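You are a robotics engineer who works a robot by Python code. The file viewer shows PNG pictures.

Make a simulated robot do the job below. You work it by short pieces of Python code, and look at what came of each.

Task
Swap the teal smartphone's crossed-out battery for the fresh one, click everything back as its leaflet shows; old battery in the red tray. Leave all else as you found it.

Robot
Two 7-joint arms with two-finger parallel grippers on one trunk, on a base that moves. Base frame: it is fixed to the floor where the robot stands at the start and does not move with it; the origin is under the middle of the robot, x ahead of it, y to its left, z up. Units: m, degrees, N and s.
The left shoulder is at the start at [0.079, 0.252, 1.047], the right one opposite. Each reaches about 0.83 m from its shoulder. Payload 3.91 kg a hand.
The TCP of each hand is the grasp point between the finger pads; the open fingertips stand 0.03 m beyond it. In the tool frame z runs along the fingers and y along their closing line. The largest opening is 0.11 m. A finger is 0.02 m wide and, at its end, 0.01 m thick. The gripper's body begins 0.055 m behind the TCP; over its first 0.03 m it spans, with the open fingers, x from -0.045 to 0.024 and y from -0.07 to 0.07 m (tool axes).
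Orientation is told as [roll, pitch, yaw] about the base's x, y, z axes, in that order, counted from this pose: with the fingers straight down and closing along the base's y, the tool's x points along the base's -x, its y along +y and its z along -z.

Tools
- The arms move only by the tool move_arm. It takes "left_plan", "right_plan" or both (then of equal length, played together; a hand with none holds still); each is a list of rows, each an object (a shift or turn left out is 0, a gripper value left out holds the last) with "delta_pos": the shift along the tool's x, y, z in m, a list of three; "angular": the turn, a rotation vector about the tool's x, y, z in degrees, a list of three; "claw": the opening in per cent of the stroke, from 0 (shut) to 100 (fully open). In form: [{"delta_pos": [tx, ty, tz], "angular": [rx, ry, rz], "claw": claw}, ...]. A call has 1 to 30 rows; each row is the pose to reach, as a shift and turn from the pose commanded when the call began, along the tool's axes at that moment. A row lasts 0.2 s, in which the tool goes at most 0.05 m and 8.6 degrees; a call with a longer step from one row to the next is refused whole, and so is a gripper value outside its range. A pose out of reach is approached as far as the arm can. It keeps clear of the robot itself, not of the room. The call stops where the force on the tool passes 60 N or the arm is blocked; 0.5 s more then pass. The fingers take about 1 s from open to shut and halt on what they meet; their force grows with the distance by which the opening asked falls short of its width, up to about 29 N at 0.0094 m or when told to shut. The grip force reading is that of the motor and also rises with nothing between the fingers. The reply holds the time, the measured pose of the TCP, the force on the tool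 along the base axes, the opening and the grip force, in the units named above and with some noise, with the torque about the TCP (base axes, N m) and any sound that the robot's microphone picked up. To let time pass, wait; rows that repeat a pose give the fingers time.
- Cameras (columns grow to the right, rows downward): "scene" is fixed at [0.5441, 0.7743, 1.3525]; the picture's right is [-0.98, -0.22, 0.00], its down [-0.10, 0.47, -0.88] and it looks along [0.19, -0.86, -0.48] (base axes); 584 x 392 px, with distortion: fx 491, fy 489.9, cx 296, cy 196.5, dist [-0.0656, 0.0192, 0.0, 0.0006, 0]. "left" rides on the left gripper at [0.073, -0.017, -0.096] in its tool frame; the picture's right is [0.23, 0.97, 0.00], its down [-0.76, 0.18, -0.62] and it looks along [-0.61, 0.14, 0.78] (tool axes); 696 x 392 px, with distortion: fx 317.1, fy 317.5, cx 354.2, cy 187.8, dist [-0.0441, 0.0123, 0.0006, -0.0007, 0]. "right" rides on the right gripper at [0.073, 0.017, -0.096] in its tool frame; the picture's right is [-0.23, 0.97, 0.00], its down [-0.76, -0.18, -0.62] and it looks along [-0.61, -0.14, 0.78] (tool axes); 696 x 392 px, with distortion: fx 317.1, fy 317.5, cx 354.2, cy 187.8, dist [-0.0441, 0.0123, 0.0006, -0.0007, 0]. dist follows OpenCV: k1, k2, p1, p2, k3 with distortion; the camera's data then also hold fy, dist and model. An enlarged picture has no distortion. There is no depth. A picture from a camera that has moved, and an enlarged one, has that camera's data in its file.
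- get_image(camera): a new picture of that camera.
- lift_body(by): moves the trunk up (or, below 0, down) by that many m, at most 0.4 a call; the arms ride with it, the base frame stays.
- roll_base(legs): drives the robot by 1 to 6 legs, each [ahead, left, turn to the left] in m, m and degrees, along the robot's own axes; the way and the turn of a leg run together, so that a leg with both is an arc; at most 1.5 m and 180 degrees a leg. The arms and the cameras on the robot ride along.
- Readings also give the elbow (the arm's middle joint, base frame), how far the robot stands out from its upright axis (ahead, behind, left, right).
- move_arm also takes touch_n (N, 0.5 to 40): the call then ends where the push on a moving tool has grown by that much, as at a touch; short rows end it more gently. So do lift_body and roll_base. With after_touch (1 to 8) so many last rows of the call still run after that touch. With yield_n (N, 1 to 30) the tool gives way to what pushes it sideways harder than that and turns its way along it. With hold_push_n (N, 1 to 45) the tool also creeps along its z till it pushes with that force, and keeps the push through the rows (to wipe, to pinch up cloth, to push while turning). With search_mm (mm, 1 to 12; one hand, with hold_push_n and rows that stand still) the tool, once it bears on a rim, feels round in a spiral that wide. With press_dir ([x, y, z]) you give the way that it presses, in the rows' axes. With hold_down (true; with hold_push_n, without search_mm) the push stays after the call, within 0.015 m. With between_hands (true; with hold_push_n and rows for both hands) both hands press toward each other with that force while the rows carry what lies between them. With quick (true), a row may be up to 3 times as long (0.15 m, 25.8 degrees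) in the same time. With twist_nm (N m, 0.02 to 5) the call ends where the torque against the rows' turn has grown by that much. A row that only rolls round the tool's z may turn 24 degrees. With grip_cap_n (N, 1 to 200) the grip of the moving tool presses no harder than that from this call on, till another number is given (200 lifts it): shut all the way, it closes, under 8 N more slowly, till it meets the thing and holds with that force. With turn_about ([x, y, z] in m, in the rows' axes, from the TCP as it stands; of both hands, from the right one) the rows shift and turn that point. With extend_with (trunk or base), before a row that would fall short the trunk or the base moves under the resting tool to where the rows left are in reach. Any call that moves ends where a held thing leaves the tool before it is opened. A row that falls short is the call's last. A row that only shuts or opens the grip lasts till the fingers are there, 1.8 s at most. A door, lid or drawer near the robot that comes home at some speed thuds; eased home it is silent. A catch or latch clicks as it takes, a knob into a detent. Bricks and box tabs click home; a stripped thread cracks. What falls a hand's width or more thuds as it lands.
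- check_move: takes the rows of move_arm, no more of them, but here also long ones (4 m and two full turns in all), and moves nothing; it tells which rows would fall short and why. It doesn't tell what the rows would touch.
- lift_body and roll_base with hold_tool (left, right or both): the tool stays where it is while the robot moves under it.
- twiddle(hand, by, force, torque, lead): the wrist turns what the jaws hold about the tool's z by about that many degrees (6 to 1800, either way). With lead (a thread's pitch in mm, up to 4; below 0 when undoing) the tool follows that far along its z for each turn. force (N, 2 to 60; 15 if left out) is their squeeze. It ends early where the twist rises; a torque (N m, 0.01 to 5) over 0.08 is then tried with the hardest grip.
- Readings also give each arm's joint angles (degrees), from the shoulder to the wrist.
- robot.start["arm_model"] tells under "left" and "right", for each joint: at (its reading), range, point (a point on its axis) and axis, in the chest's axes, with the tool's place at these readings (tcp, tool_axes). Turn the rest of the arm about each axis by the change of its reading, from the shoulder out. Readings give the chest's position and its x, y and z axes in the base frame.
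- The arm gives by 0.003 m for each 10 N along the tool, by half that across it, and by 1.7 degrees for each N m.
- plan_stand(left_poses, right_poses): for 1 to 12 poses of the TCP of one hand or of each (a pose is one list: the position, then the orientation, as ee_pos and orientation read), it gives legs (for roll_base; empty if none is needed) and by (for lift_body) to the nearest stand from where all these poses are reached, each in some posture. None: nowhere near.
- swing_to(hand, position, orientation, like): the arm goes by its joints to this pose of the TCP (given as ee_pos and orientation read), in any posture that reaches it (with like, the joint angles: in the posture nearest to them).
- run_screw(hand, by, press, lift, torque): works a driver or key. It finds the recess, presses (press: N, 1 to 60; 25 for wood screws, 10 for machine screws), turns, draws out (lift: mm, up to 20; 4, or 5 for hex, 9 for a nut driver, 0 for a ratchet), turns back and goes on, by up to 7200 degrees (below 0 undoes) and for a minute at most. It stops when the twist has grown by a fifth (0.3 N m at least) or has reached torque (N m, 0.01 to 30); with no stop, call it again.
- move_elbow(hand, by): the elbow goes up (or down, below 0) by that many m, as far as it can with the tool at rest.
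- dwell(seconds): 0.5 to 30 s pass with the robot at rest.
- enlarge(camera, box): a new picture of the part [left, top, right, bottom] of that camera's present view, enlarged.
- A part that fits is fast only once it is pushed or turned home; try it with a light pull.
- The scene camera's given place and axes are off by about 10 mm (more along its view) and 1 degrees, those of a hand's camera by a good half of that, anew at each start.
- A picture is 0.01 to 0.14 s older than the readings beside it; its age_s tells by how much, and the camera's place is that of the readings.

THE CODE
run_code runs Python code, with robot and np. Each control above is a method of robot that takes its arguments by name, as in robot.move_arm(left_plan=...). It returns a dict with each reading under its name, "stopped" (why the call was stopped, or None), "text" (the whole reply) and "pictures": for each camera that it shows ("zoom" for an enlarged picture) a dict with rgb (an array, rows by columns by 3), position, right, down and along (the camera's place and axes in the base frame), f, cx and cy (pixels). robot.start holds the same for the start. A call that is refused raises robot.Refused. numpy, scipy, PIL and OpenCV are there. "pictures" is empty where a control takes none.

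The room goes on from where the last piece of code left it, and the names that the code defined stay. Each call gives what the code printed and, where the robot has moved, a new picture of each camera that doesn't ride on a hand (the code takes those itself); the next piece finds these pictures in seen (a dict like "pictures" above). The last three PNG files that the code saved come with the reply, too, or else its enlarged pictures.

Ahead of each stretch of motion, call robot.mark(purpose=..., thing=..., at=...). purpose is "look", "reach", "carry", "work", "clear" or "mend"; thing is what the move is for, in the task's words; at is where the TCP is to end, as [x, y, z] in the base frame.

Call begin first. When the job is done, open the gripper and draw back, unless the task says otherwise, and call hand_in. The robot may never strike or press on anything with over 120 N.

Request:
begin()

```text
The code runs in /workdir/runs/start0.
time: 0.0
left_ee_pos: [0.3484, 0.1085, 0.9473]
left_orientation: [0.0, 0.0, 0.0]
left_contact_force: [-0.8, -0.1, -1.4]
left_moment: [0.02, -0.02, -0.04]
left_width: 0.1103
left_finger_force: 0.1
left_joint angles: [112.0, 27.8, -59.7, 131.5, -80.6, 115.2, -76.8]
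left_elbow: [0.383, 0.3828, 1.0021]
right_ee_pos: [0.3334, -0.15, 1.0275]
right_orientation: [-0.1, 0.0, 0.1]
right_contact_force: [1.5, 0.3, 0.6]
right_moment: [-0.03, -0.01, -0.03]
right_width: 0.1101
right_finger_force: 0.0
right_joint angles: [125.3, 34.8, -55.3, 130.7, -63.4, 115.2, -77.5]
right_elbow: [0.367, -0.4242, 1.0734]
trunk travel left (down, up): [-0.309, 0.206]
robot x, y, heading: [-0.0001, 0.0017, -0.1]
stands out: [0.444, 0.314, 0.458, 0.498]
chest position: [0.063, 0.0005, 1.0589]
chest axes: [[0.8373, 0.0, -0.5468], [0.0, 1.0, 0.0], [0.5468, 0.0, 0.8373]]
at 0 s; pictures: scene
```

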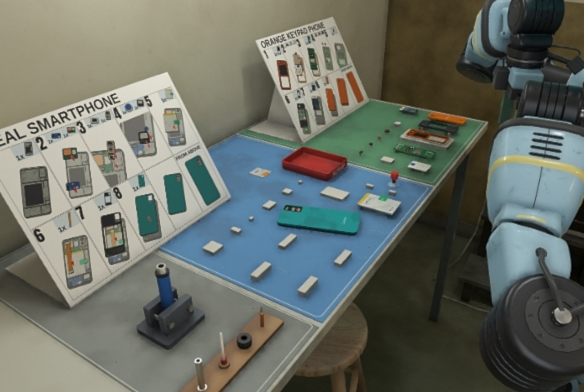

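```python
print(robot.start.keys())
from PIL import Image
def save(p,name):
    Image.fromarray(p['rgb']).save(name)
r=robot.enlarge(camera='scene',box=[0,60,240,310]); print(r['text']); save(r['pictures']['zoom'],'a.png')
print({k:v for k,v in r['pictures']['zoom'].items() if k!='rgb'}, r['pictures']['zoom']['rgb'].shape)
r=robot.enlarge(camera='scene',box=[190,130,420,310]); save(r['pictures']['zoom'],'b.png')
r=robot.enlarge(camera='scene',box=[110,240,310,392]); save(r['pictures']['zoom'],'c.png')
print(robot.start['arm_model'])
```

```text
dict_keys(['stopped', 'text', 'time', 'left_ee_pos', 'left_orientation', 'left_contact_force', 'left_moment', 'left_width', 'left_finger_force', 'left_joint angles', 'left_elbow', 'right_ee_pos', 'right_orientation', 'right_contact_force', 'right_moment', 'right_width', 'right_finger_force', 'right_joint angles', 'right_elbow', 'trunk travel left (down, up)', 'robot x, y, heading', 'stands out', 'chest position', 'chest axes', 'pictures', 'arm_model'])
1.52 times; it has an f, cx and cy of its own
{'position': array([0.5441, 0.7743, 1.3525]), 'right': array([-0.9764, -0.216 ,  0.    ]), 'down': array([-0.104 ,  0.47  , -0.8765]), 'along': array([ 0.1893, -0.8558, -0.4814]), 'f': 746.8, 'cx': 467.4, 'cy': 213.8, 'age_s': 0.109} (391, 584, 3)
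{'left': {'at': [112.01, 27.81, -59.75, 131.49, -80.59, 115.16, -76.85], 'range': [[-66.0, 170.0], [-23.0, 147.0], [-147.0, 147.0], [2.0, 144.0], [-164.0, 164.0], [-115.0, 115.0], [-172.0, 172.0]], 'point': [[0.02, 0.182, 0.0], [0.02, 0.252, 0.0], [0.1019, 0.2986, 0.0331], [0.2985, 0.3844, 0.1288], [0.2808, 0.293, 0.1725], [0.1962, 0.1089, 0.2234], [0.2263, 0.1089, 0.1773]], 'axis': [[0.0, -1.0, 0.0], [-0.3747, 0.0, 0.9272], [-0.8201, -0.4666, -0.3314], [0.5416, -0.4456, -0.7128], [0.4048, 0.8814, -0.2435], [0.8154, -0.2274, 0.5324], [-0.5467, 0.0, 0.8373]], 'slides': [False, False, False, False, False, False, False], 'tcp': [0.3001, 0.1089, 0.0643], 'tool_axes': [[-0.8373, -0.0001, -0.5467], [-0.0001, 1.0, -0.0001], [0.5467, 0.0, -0.8373]]}, 'right': {'at': [125.25, 34.81, -55.29, 130.71, -63.43, 115.16, -77.52], 'range': [[-66.0, 170.0], [-23.0, 147.0], [-147.0, 147.0], [2.0, 144.0], [-164.0, 164.0], [-115.0, 115.0], [-172.0, 172.0]], 'point': [[0.02, -0.182, 0.0], [0.02, -0.252, 0.0], [0.0869, -0.309, 0.0473], [0.2448, -0.4217, 0.1798], [0.2222, -0.3346, 0.2294], [0.1394, -0.15, 0.2814], [0.1695, -0.15, 0.2353]], 'axis': [[0.0, -1.0, 0.0], [0.5772, 0.0, -0.8166], [0.6705, -0.5708, 0.4739], [-0.7399, -0.4676, 0.4836], [-0.396, 0.8839, 0.2487], [-0.8174, -0.2158, -0.5342], [0.5472, -0.0004, -0.837]], 'slides': [False, False, False, False, False, False, False], 'tcp': [0.2434, -0.15, 0.1223], 'tool_axes': [[-0.837, 0.0002, -0.5472], [0.0004, 1.0, -0.0002], [0.5472, -0.0004, -0.837]]}}
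at 0 s; pictures: a.png, b.png, c.png
```

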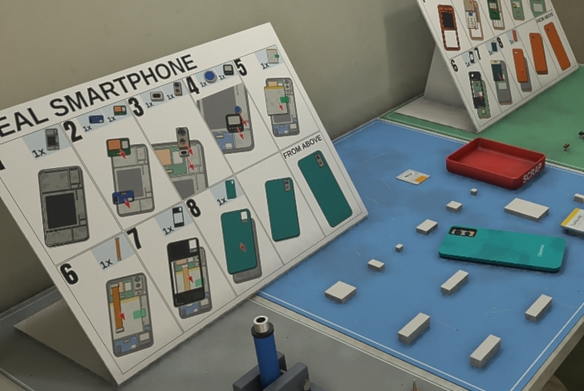

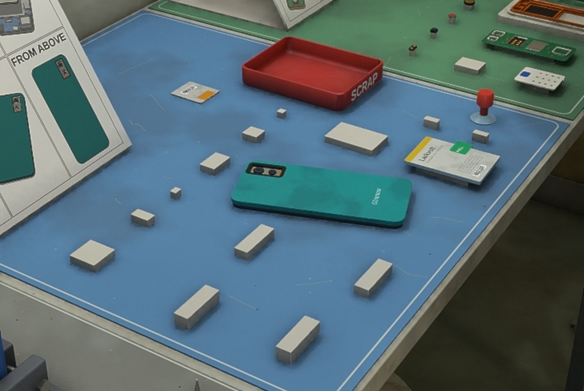

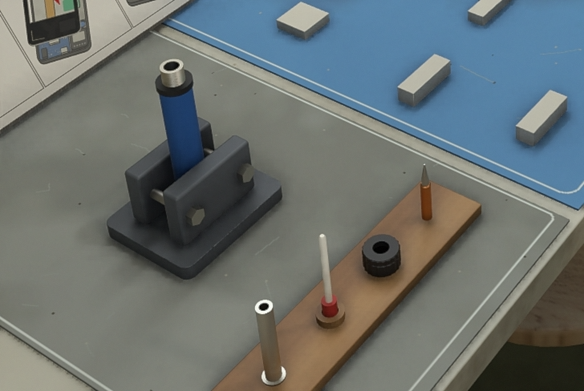

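```python
def zoom(cam,box,name,scale=2):
    r=robot.enlarge(camera=cam,box=box); p=r['pictures']['zoom']
    im=Image.fromarray(p['rgb']); im=im.resize((int(im.width*scale),int(im.height*scale)),Image.LANCZOS); im.save(name); return p
zoom('scene',[0,120,130,225],'a.png')
zoom('scene',[90,80,220,180],'b.png')
zoom('scene',[30,180,175,300],'c.png')
```

```text
at 0 s; pictures: a.png, b.png, c.png
```

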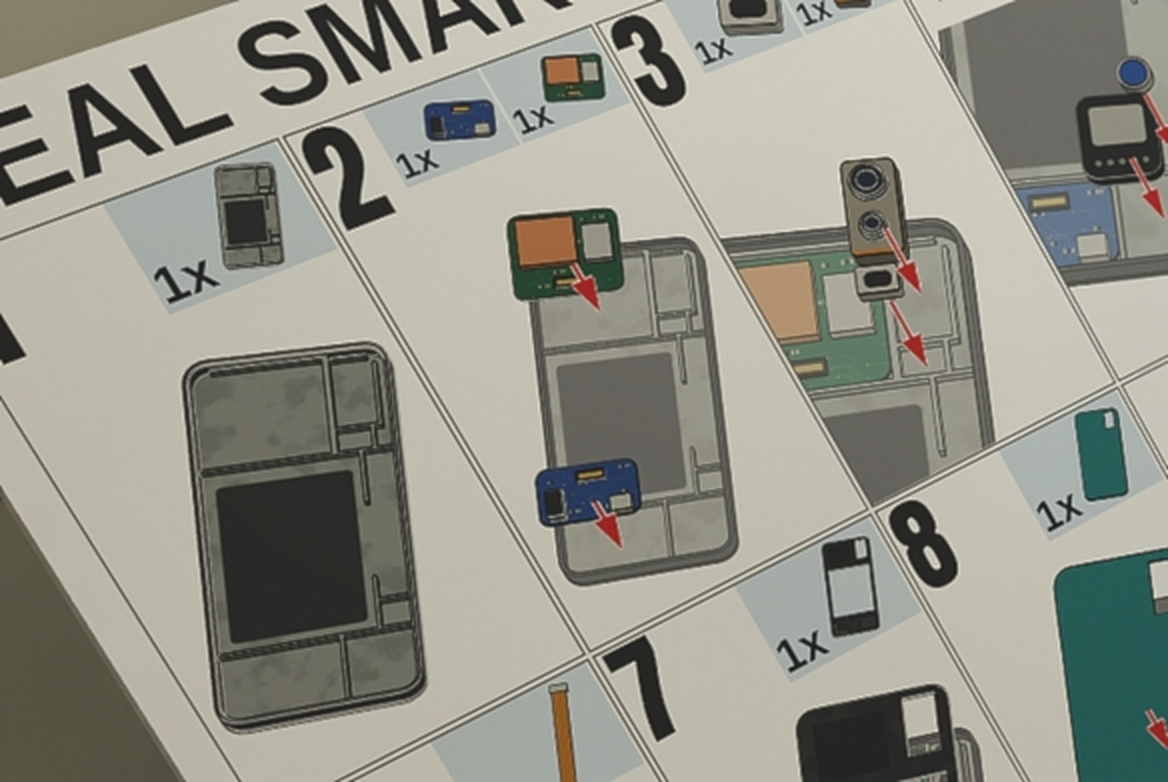

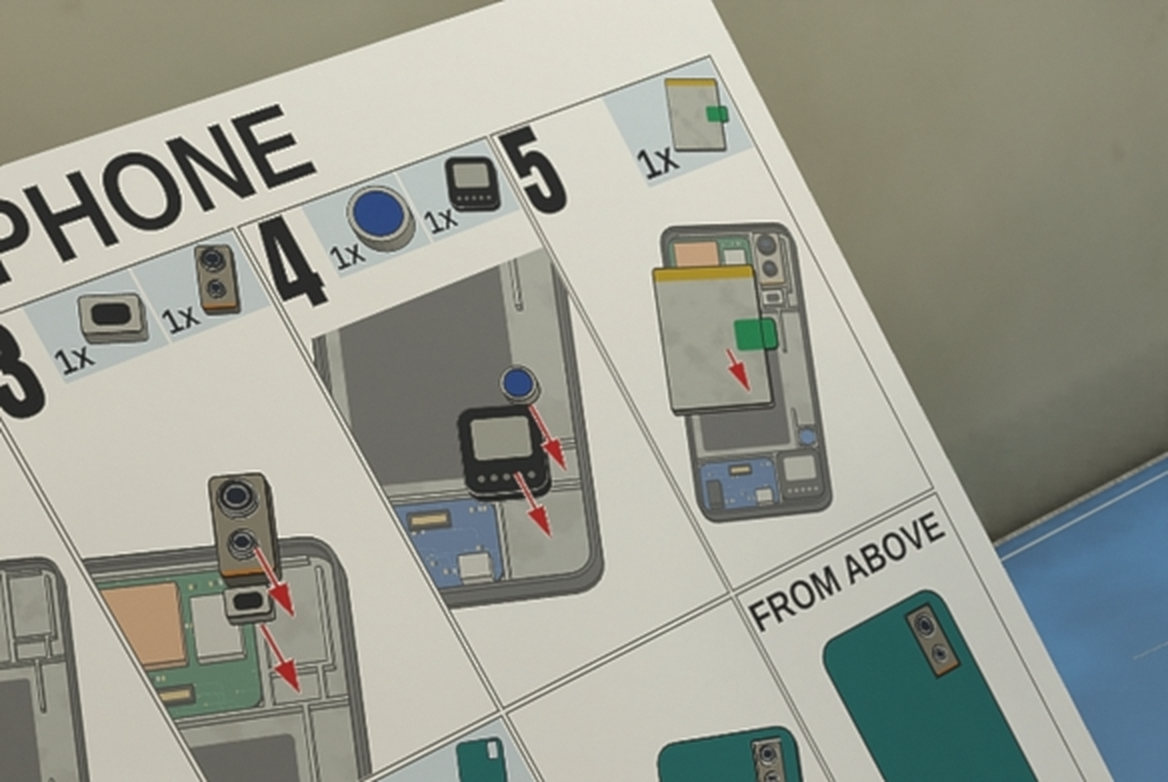

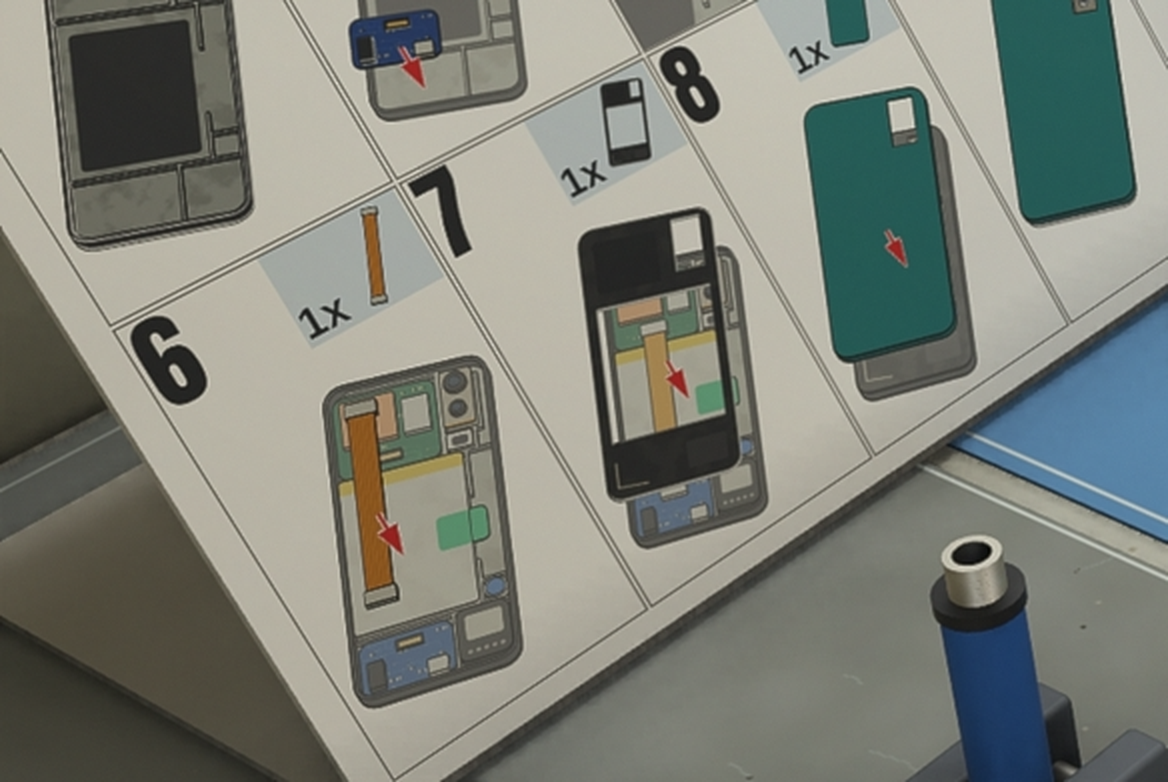

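```python
pl=robot.get_image(camera='left')['pictures']['left']; save(pl,'a.png')
pr=robot.get_image(camera='right')['pictures']['right']; save(pr,'b.png')
print({k:v for k,v in pl.items() if k!='rgb'})
print({k:v for k,v in robot.start['pictures']['scene'].items() if k!='rgb'})
zoom('scene',[270,165,410,250],'c.png')
```

```text
{'position': array([0.2765, 0.0907, 1.0445]), 'right': array([-2.282e-01,  9.736e-01,  2.000e-04]), 'down': array([0.7614, 0.1783, 0.6233]), 'along': array([ 0.6068,  0.1425, -0.782 ]), 'f': 317.1, 'cx': 354.2, 'cy': 187.8, 'fy': 317.5, 'dist': array([-0.0441,  0.0123,  0.0006, -0.0007,  0.    ]), 'model': 'radial', 'age_s': 0.045}
{'position': array([0.5441, 0.7743, 1.3525]), 'right': array([-0.9764, -0.216 ,  0.    ]), 'down': array([-0.104 ,  0.47  , -0.8765]), 'along': array([ 0.1893, -0.8558, -0.4814]), 'f': 491.0, 'cx': 296.0, 'cy': 196.5, 'fy': 489.9, 'dist': array([-0.0656,  0.0192,  0.    ,  0.0006,  0.    ]), 'model': 'radial', 'age_s': 0.109}
at 0 s; pictures: a.png, b.png, c.png
```

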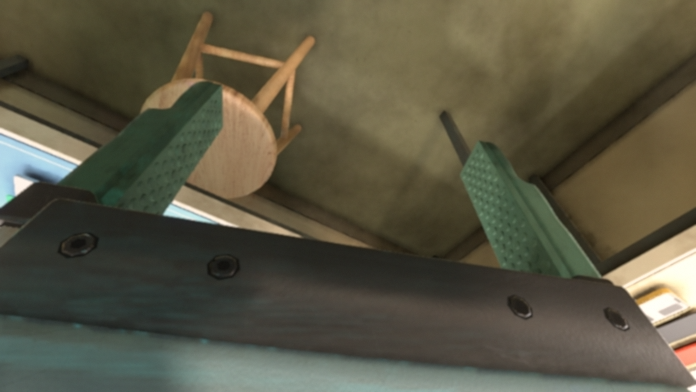

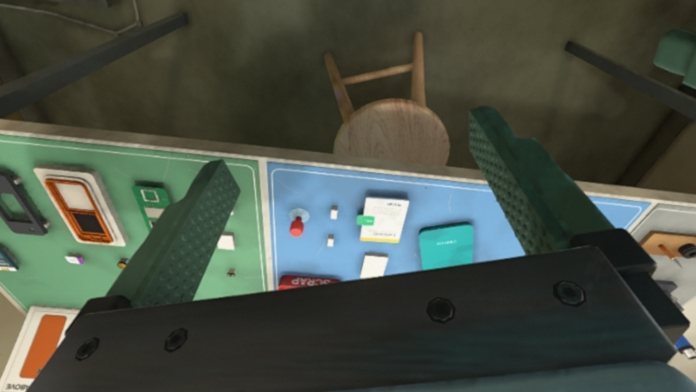

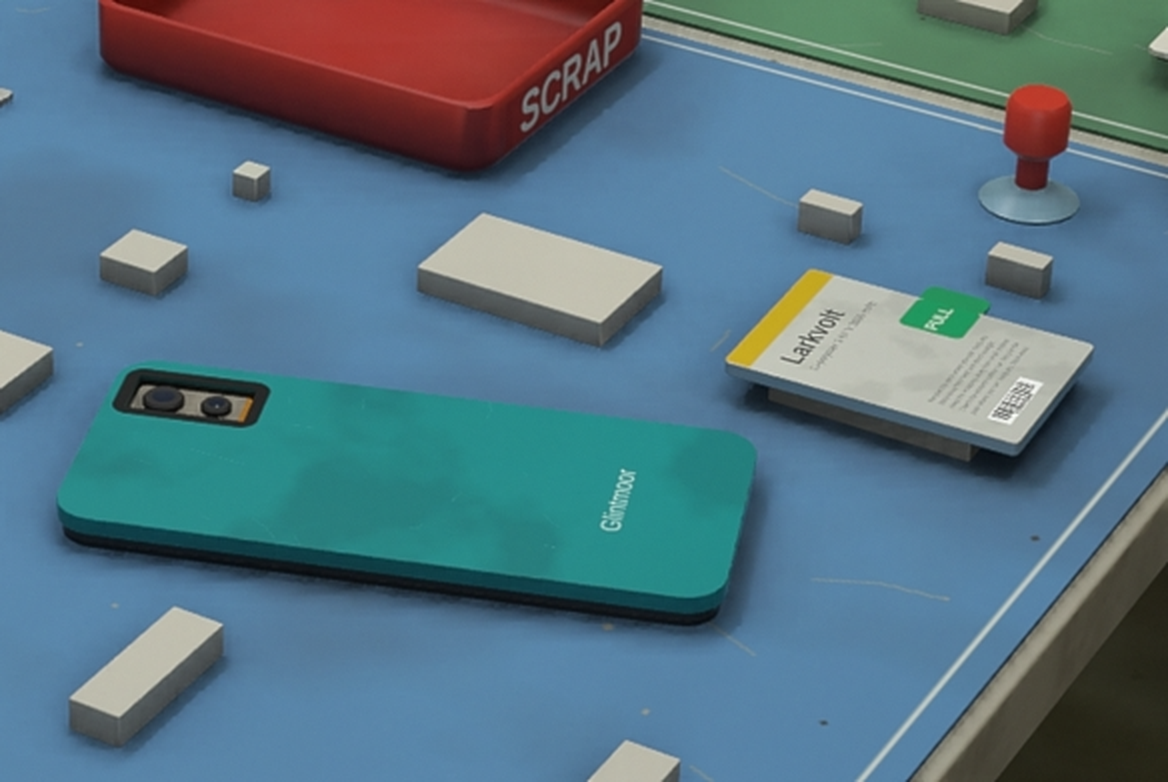

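```python
import cv2
from scipy.spatial.transform import Rotation as Rot
def ray(p,u,v):
    f=p['f']; fy=p.get('fy',f)
    if 'dist' in p and p['dist'] is not None:
        K=np.array([[f,0,p['cx']],[0,fy,p['cy']],[0,0,1.]])
        x,y=cv2.undistortPoints(np.array([[[u,v]]],float),K,np.array(p['dist'],float))[0,0]
    else:
        x=(u-p['cx'])/f; y=(v-p['cy'])/fy
    d=np.array(p['right'])*x+np.array(p['down'])*y+np.array(p['along'])
    return np.array(p['position']),d/np.linalg.norm(d)
def onz(p,u,v,z):
    o,d=ray(p,u,v); return o+d*(z-o[2])/d[2]
def tri(obs):
    A=np.zeros((3,3));b=np.zeros(3);rs=[]
    for p,u,v in obs:
        o,d=ray(p,u,v); M=np.eye(3)-np.outer(d,d); A+=M;b+=M@o;rs.append((o,M))
    X=np.linalg.solve(A,b); return X,[np.linalg.norm(M@(X-o)) for o,M in rs]
def proj(p,X):
    d=np.array(X)-np.array(p['position']); z=d@np.array(p['along']); x=d@np.array(p['right'])/z; y=d@np.array(p['down'])/z
    if 'dist' in p and p['dist'] is not None:
        k1,k2,p1,p2,k3=p['dist']; r2=x*x+y*y; s=1+k1*r2+k2*r2*r2
        x,y=x*s+2*p1*x*y+p2*(r2+2*x*x), y*s+p1*(r2+2*y*y)+2*p2*x*y
    return np.array([p['cx']+p['f']*x,p['cy']+p.get('fy',p['f'])*y]).T
np.set_printoptions(precision=4,suppress=True,linewidth=160)
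zr0=zoom('right',[270,175,490,295],'a.png')
zs0=zoom('scene',[270,165,410,250],'b.png')
zs1=zoom('scene',[235,140,355,200],'c.png')
print(zr0['rgb'].shape)
```

```text
(390, 696, 3)
at 0 s; pictures: a.png, b.png, c.png
```

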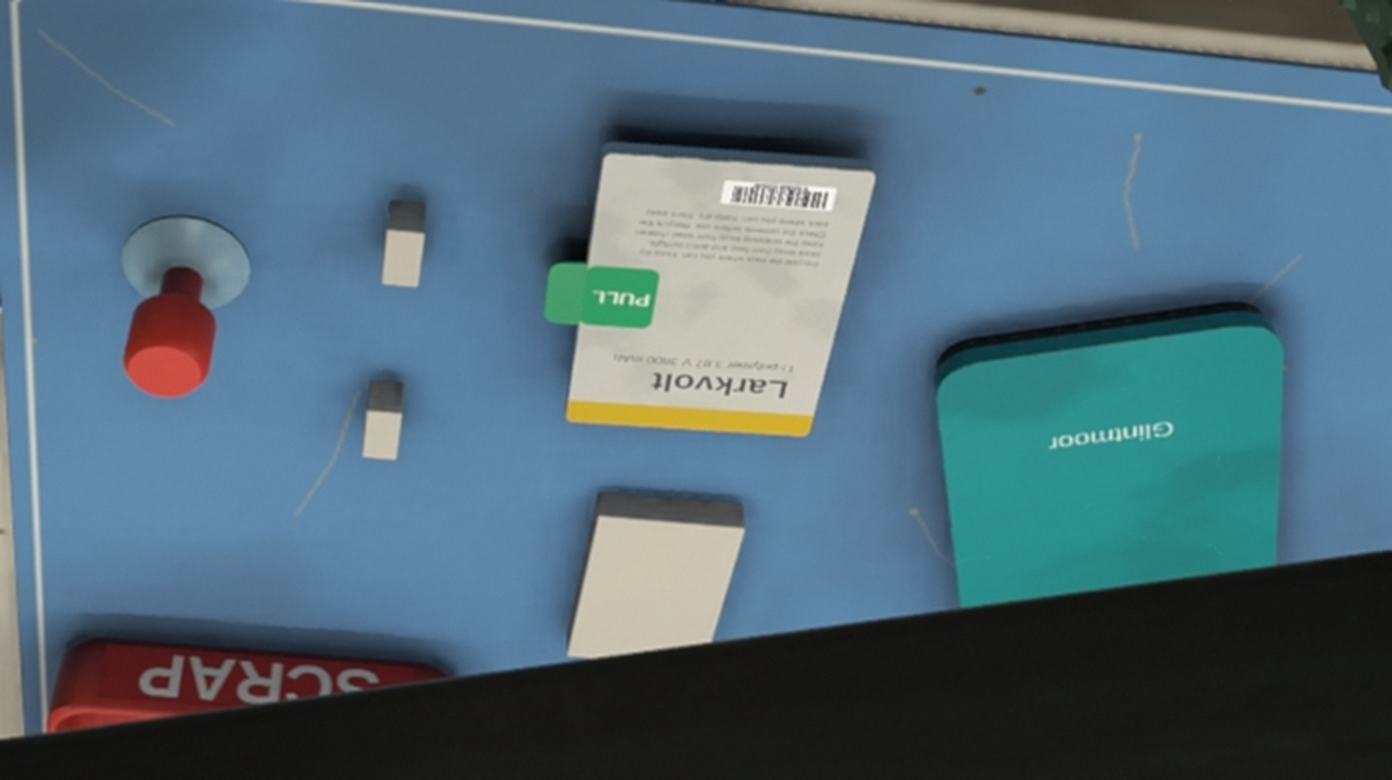

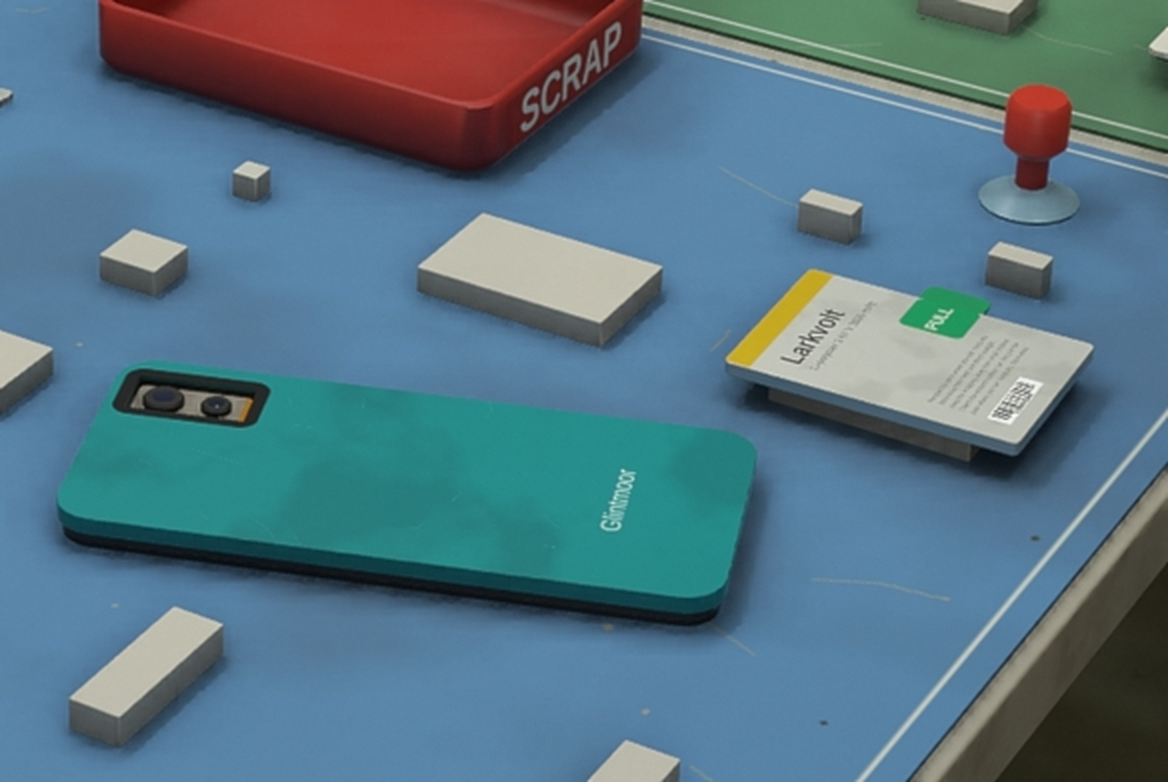

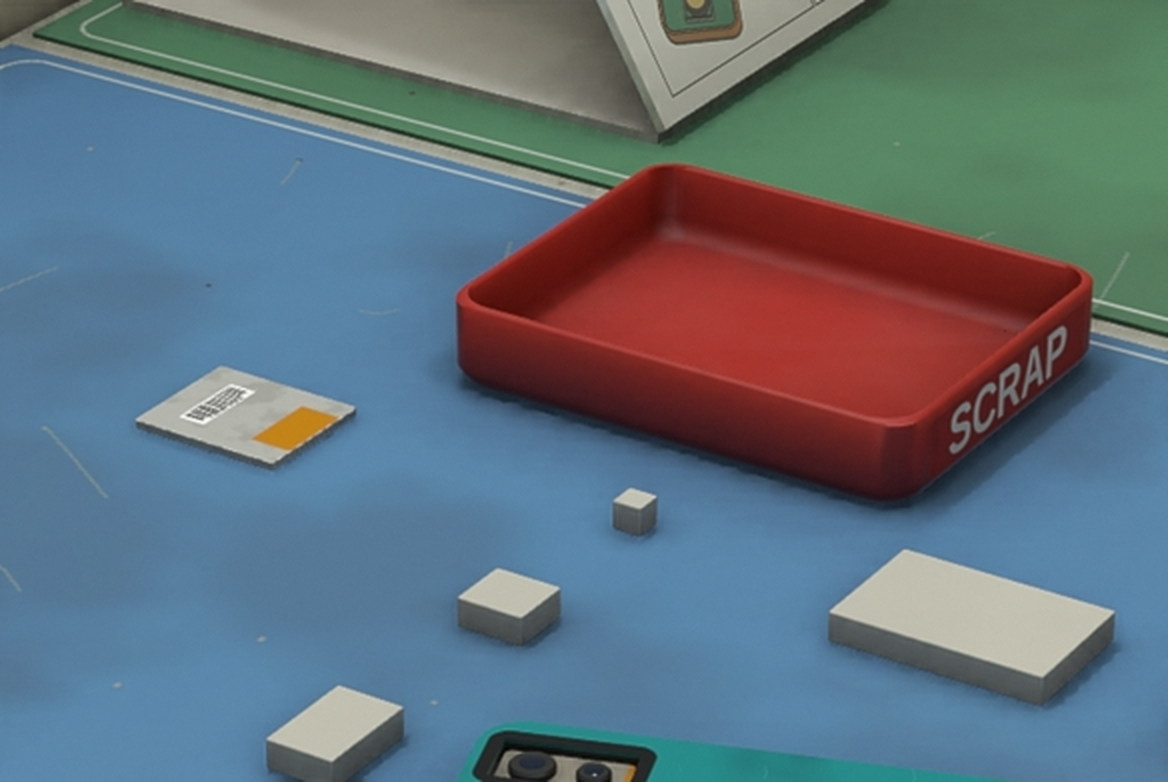

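```python
def h(u,v,s=2): return ((u+0.5)/s-0.5,(v+0.5)/s-0.5)
M=[('b1',(566,421),(812,268)),('b2',(810,437),(724,362)),('b3',(876,171),(1018,445)),('b4',(604,153),(1096,344)),('dot',(980,91),(1035,538)),('s1',(1138,136),(947,599)),('s2',(1137,247),(815,579)),
('k1',(387,230),(1053,257)),('k3',(419,287),(987,253)),('suc',(166,371),(1039,97)),('s3',(1301,257),(755,654)),('s4',(296,515),(721,167)),('B1',(595,515),(662,266)),('B2',(744,528),(602,320)),('B4',(568,655),(484,213))]
for n,a,b in M:
    X,e=tri([(zr0,*h(*a)),(zs0,*h(*b))]); print(n,X,np.round(e,4))
ps=robot.start['pictures']['scene']
```

```text
b1 [ 0.5925 -0.2038  0.8251] [0.0069 0.0069]
b2 [ 0.6107 -0.151   0.8238] [0.0062 0.0062]
b3 [ 0.534  -0.1267  0.8238] [0.0057 0.0057]
b4 [ 0.5162 -0.179   0.8256] [0.0063 0.0063]
dot [ 0.5276 -0.1033  0.8119] [0.0054 0.0054]
s1 [ 0.5473 -0.0724  0.811 ] [0.0052 0.0052]
s2 [ 0.5793 -0.0739  0.811 ] [0.0054 0.0054]
k1 [ 0.529  -0.2276  0.8236] [0.0069 0.0069]
k3 [ 0.5466 -0.2256  0.8236] [0.0071 0.0071]
suc [ 0.5371 -0.2756  0.847 ] [0.0078 0.0078]
s3 [ 0.5904 -0.0392  0.8104] [0.0051 0.0051]
s4 [ 0.6246 -0.2785  0.8137] [0.008 0.008]
B1 [ 0.6331 -0.2056  0.8195] [0.0073 0.0073]
B2 [ 0.6449 -0.1715  0.8199] [0.0071 0.0071]
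B4 [ 0.6853 -0.2239  0.82  ] [0.0076 0.0076]
at 0 s; pictures: none, as the robot has not moved
```

```python
def ortho(p,x0,x1,y0,y1,z,res=0.0005,grid=0.05,name=None):
    xs=np.arange(x1,x0,-res); ys=np.arange(y1,y0,-res)
    Y,X=np.meshgrid(ys,xs); P=np.stack([X,Y,np.full_like(X,z)],-1).reshape(-1,3)
    uv=proj(p,P).reshape(X.shape+(2,)).astype(np.float32)
    im=cv2.remap(np.ascontiguousarray(p['rgb']),uv[...,0],uv[...,1],cv2.INTER_CUBIC)
    if grid:
        ov=im.copy()
        for x in np.arange(np.ceil(x0/grid)*grid,x1,grid):
            r=int(round((x1-x)/res)); cv2.line(ov,(0,r),(im.shape[1],r),(255,255,0),1); cv2.putText(im,'%.3f'%x,(2,r-2),0,0.4,(255,255,255),1);cv2.putText(ov,'%.3f'%x,(2,r-2),0,0.4,(255,255,255),1)
        for y in np.arange(np.ceil(y0/grid)*grid,y1,grid):
            c=int(round((y1-y)/res)); cv2.line(ov,(c,0),(c,im.shape[0]),(255,255,0),1); cv2.putText(im,'%.3f'%y,(c+2,12),0,0.4,(255,255,255),1);cv2.putText(ov,'%.3f'%y,(c+2,12),0,0.4,(255,255,255),1)
        im=cv2.addWeighted(im,0.7,ov,0.3,0)
    if name: Image.fromarray(im).save(name)
    return im
zs2=zoom('scene',[150,125,440,330],'b.png')
ortho(zs2,0.45,1.05,-0.40,0.30,0.819,res=0.0006,name='a.png');
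```

```text
at 0 s; pictures: b.png, a.png
```

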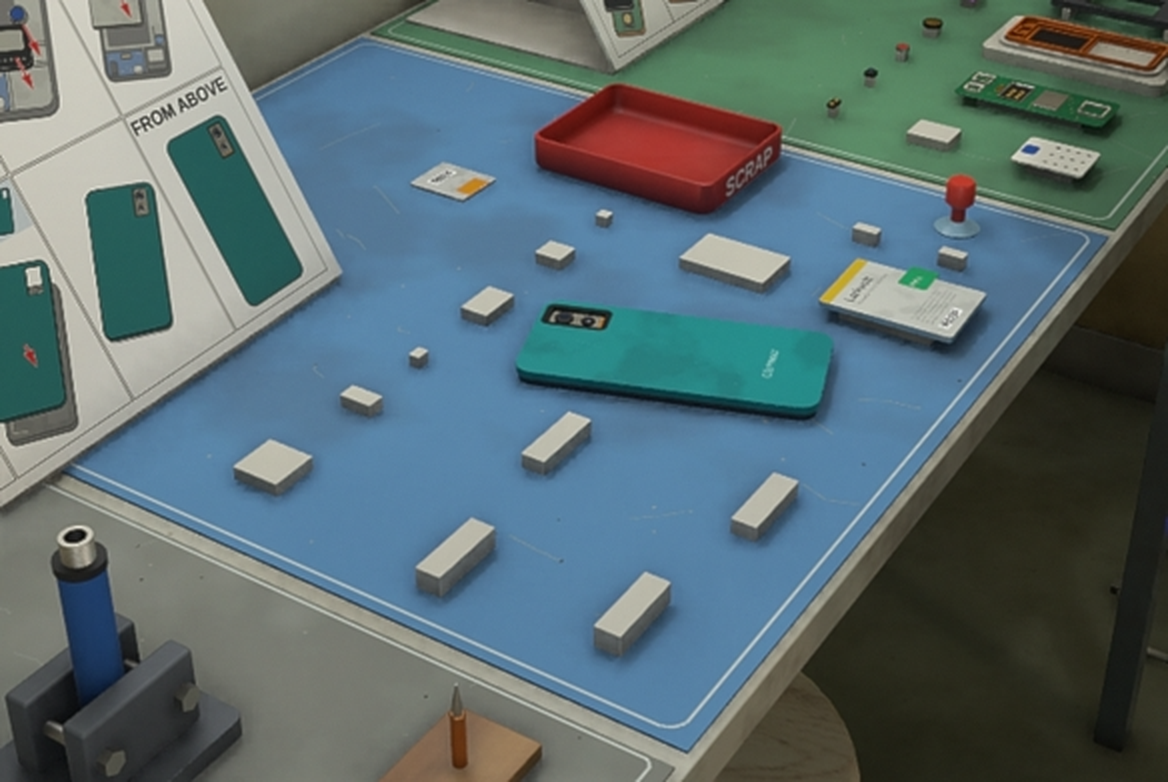

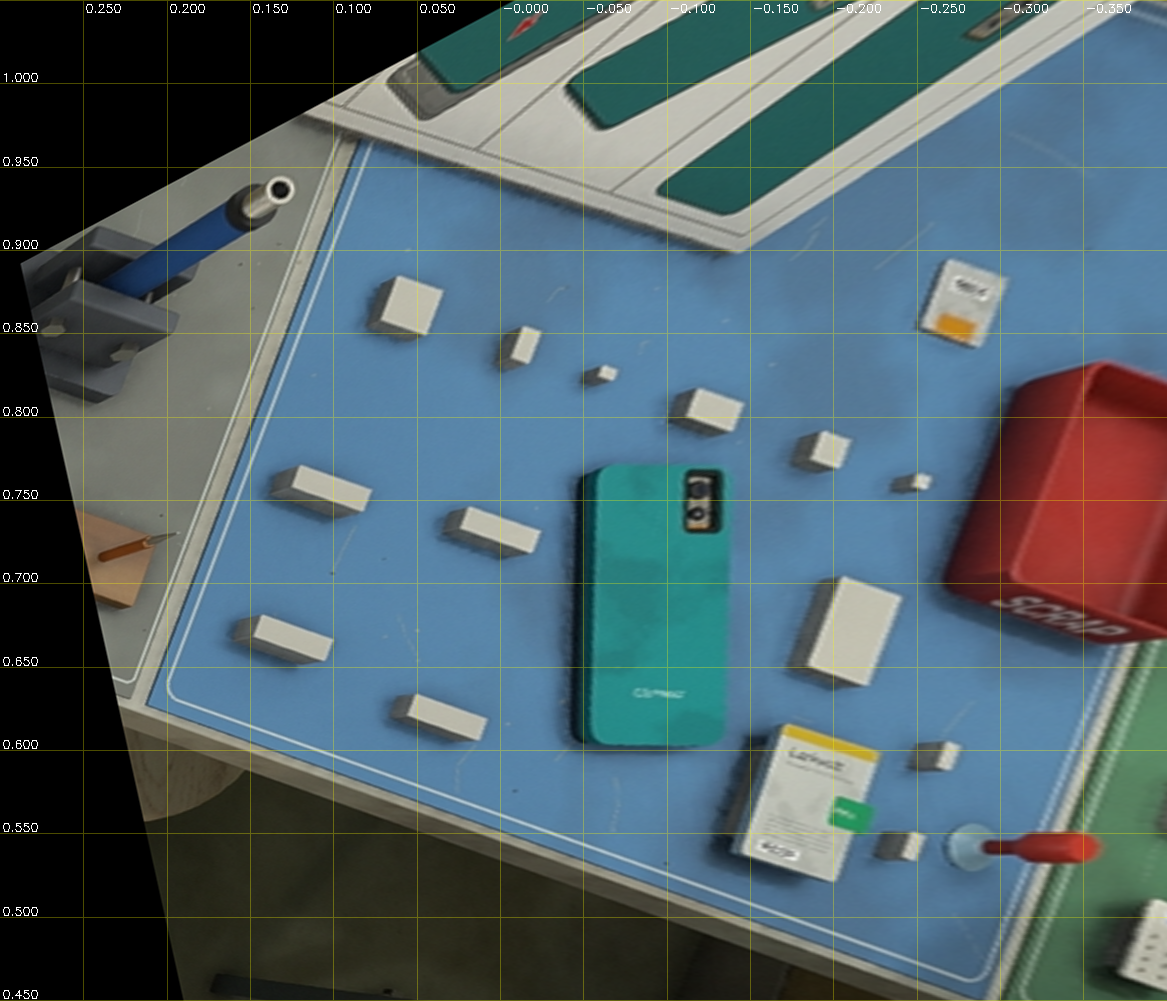

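```python
zA=zoom('scene',[272,195,322,228],'a.png'); print(zA['f'])
zB=zoom('scene',[320,205,370,240],'b.png')
zC=zoom('right',[410,212,490,258],'c.png'); print(zC['f'])
```

```text
5736.4
2650.3
at 0 s; pictures: a.png, b.png, c.png
```

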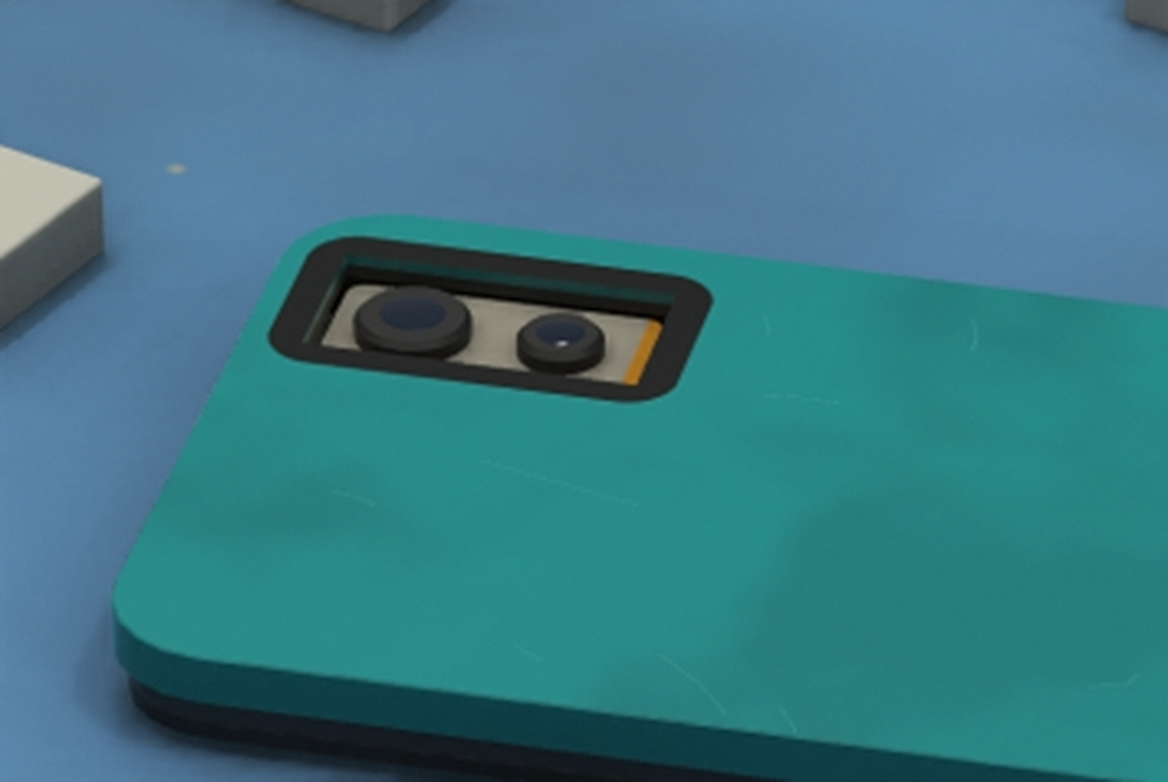

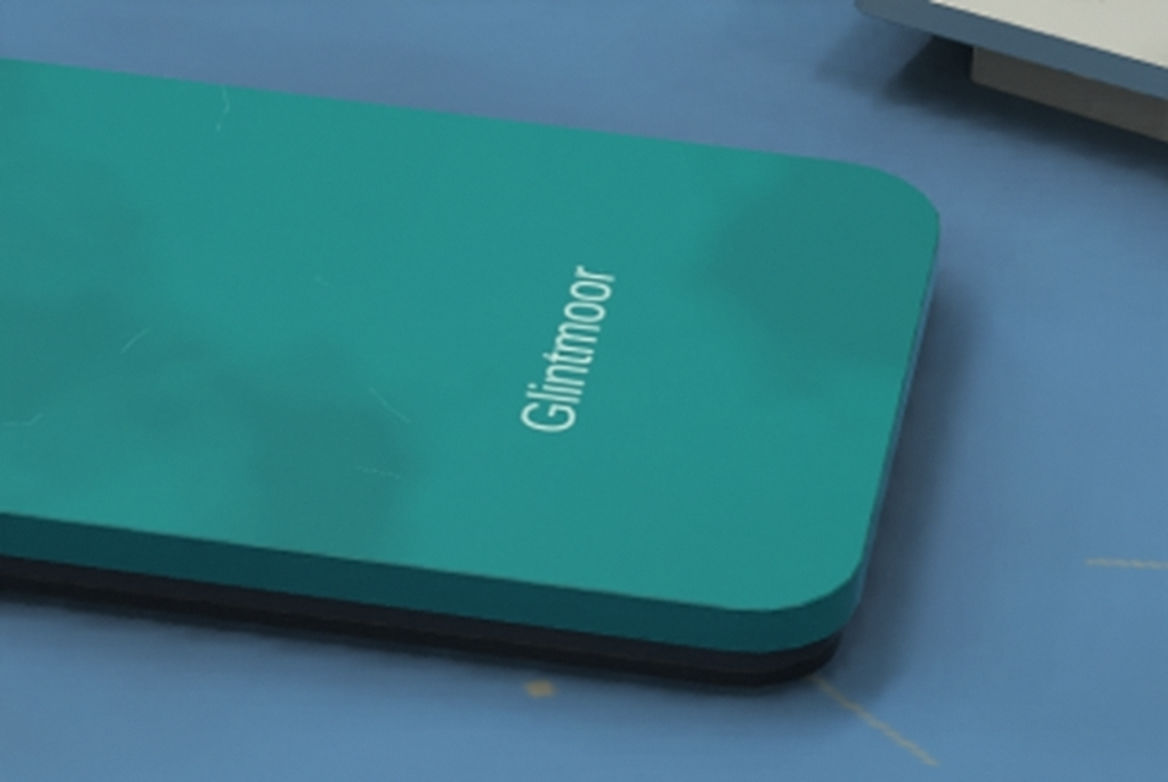

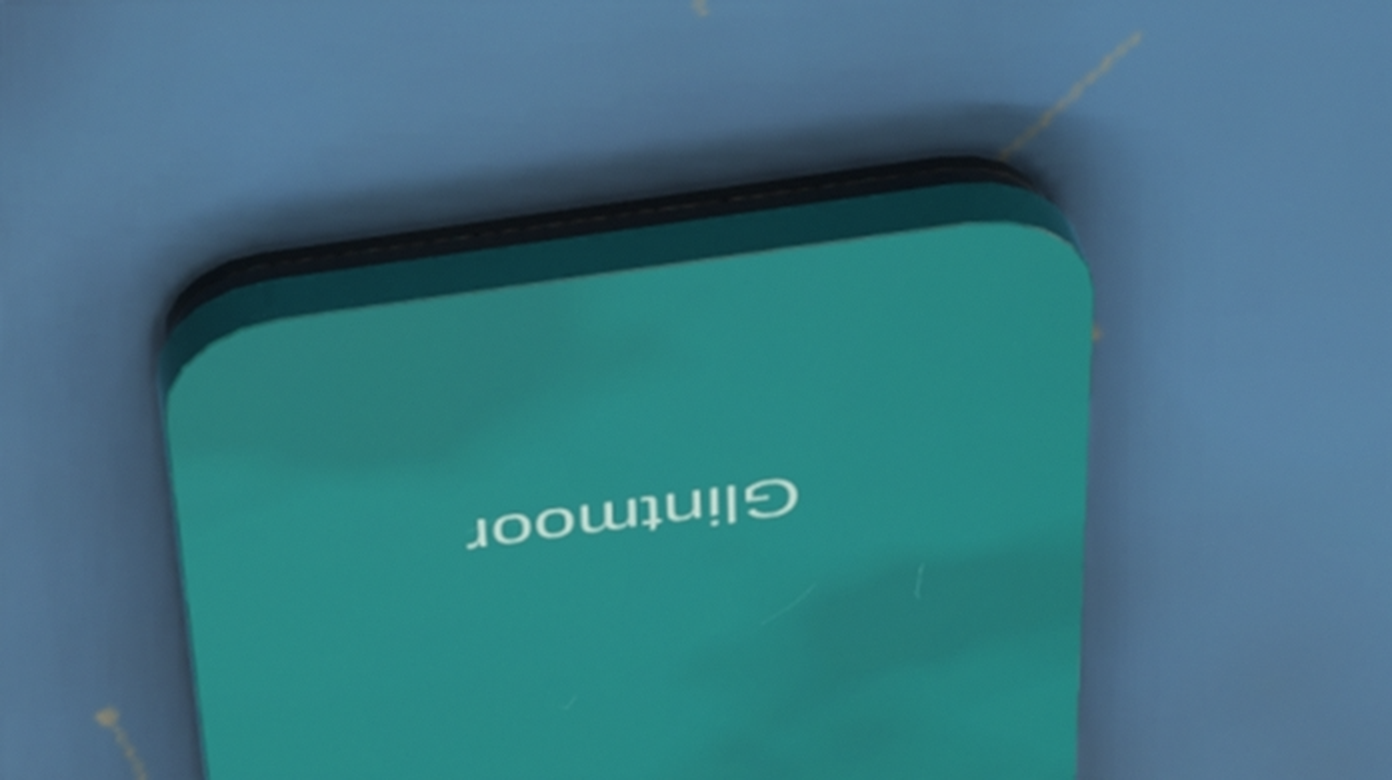

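```python
zoom('scene',[55,228,105,292],'a.png')
zoom('scene',[95,200,135,266],'b.png')
zoom('scene',[130,185,175,250],'c.png')
```

```text
at 0 s; pictures: a.png, b.png, c.png
```

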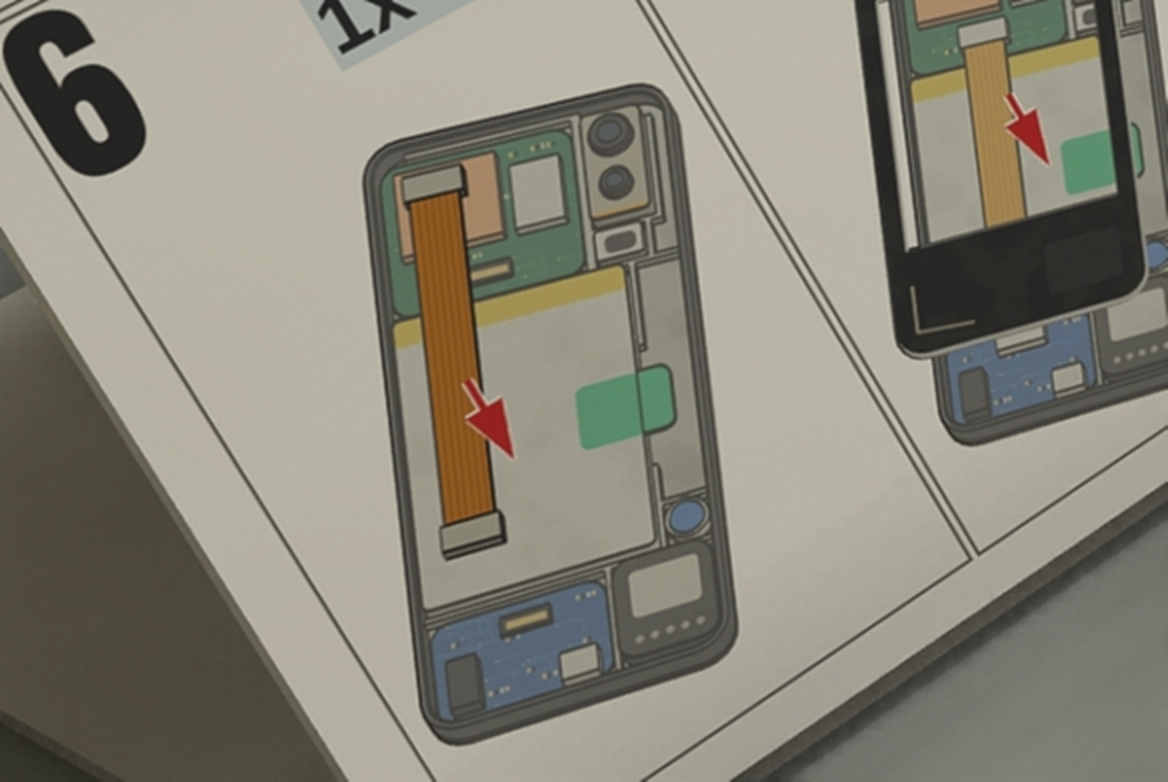

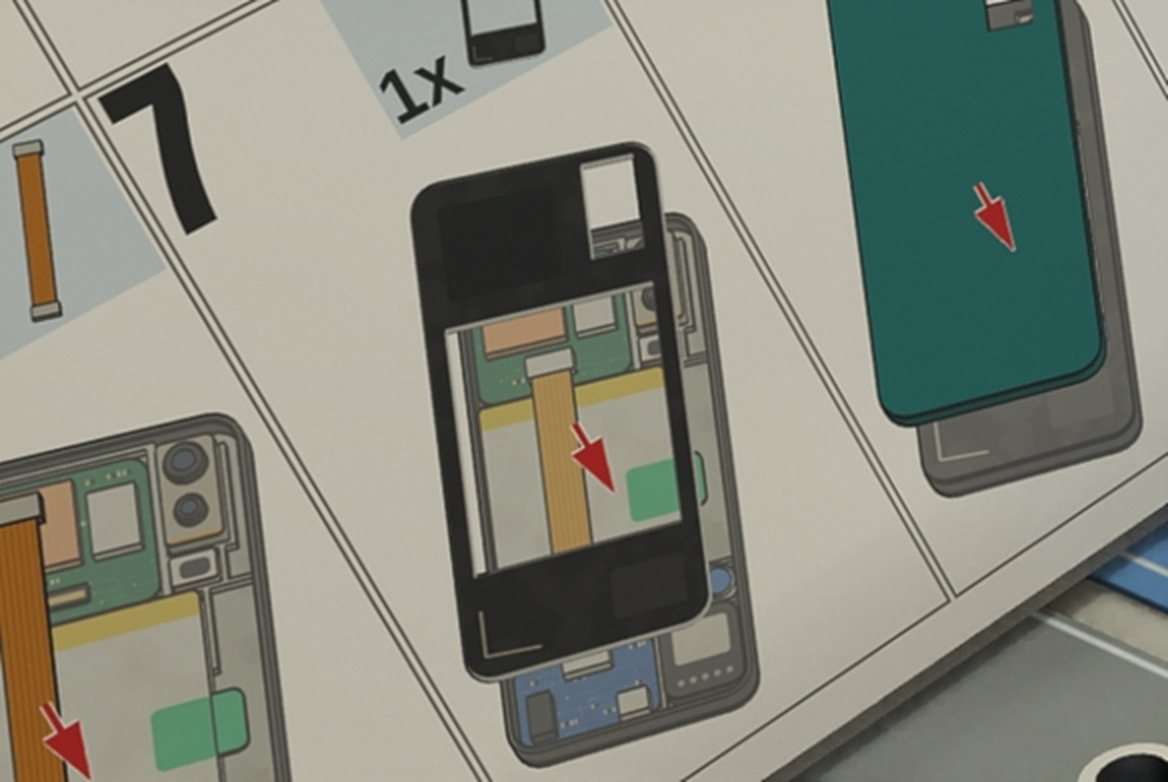

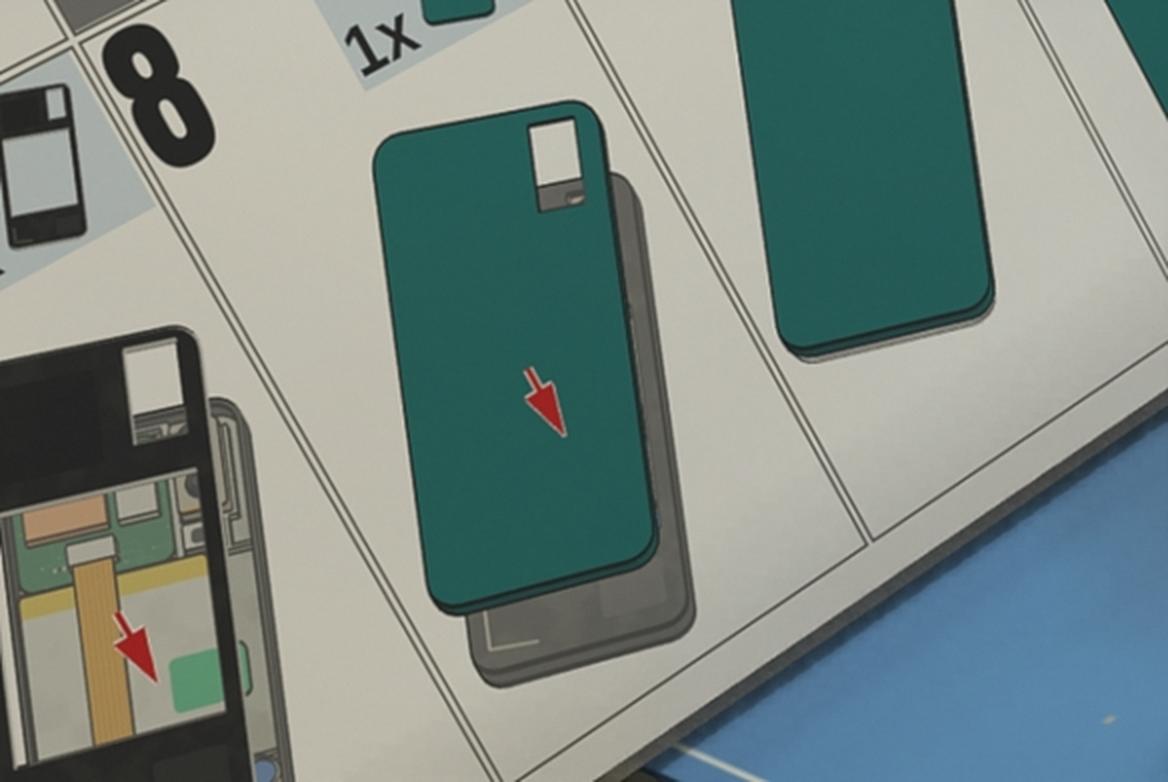

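```python
fR1=zoom('right',[150,145,290,225],'a.png')
fR2=zoom('right',[430,95,570,175],'b.png')
for uv in [(208,15),(311,39),(296,127)]: print('leg L',onz(pl,*uv,0))
for uv in [(328,55),(418,33),(185,18),(568,45)]: print('leg R',onz(pr,*uv,0))
print('seat',tri([(pl,205,138),(pr,391,145)]))
RP=[[0.687,-0.09,0.845,0,0,0],[0.675,0.02,0.85,0,0,-18],[0.712,0.115,0.85,0,0,-18],[0.57,-0.245,0.85,0,0,-18],[0.563,-0.165,0.85,0,0,-18],[0.74,-0.33,0.85,0,0,-18],[0.76,-0.09,0.85,0,0,0],[0.712,0.115,0.93,0,0,-18]]
LP=[[0.75,-0.06,0.85,0,0,0]]
print(robot.plan_stand(left_poses=LP,right_poses=RP))
zoom('scene',[420,0,584,392],'c.png');
```

```text
leg L [ 0.5459 -0.2927  0.    ]
leg L [0.5455 0.0172 0.    ]
leg L [0.8585 0.0085 0.    ]
leg R [ 0.5455 -0.293   0.    ]
leg R [0.5438 0.0147 0.    ]
leg R [ 0.3257 -0.7101  0.    ]
leg R [0.6899 0.5103 0.    ]
seat (array([ 0.6616, -0.1363,  0.4698]), [np.float64(0.0023311729268445124), np.float64(0.0023311729268444435)])
{'stopped': None, 'text': 'legs: [[0.225, 0.0, 0.0]]\nby: 0.0', 'legs': [[0.225, 0.0, 0.0]], 'by': 0.0, 'pictures': {}}
at 0 s; pictures: scene, a.png, b.png, c.png
```

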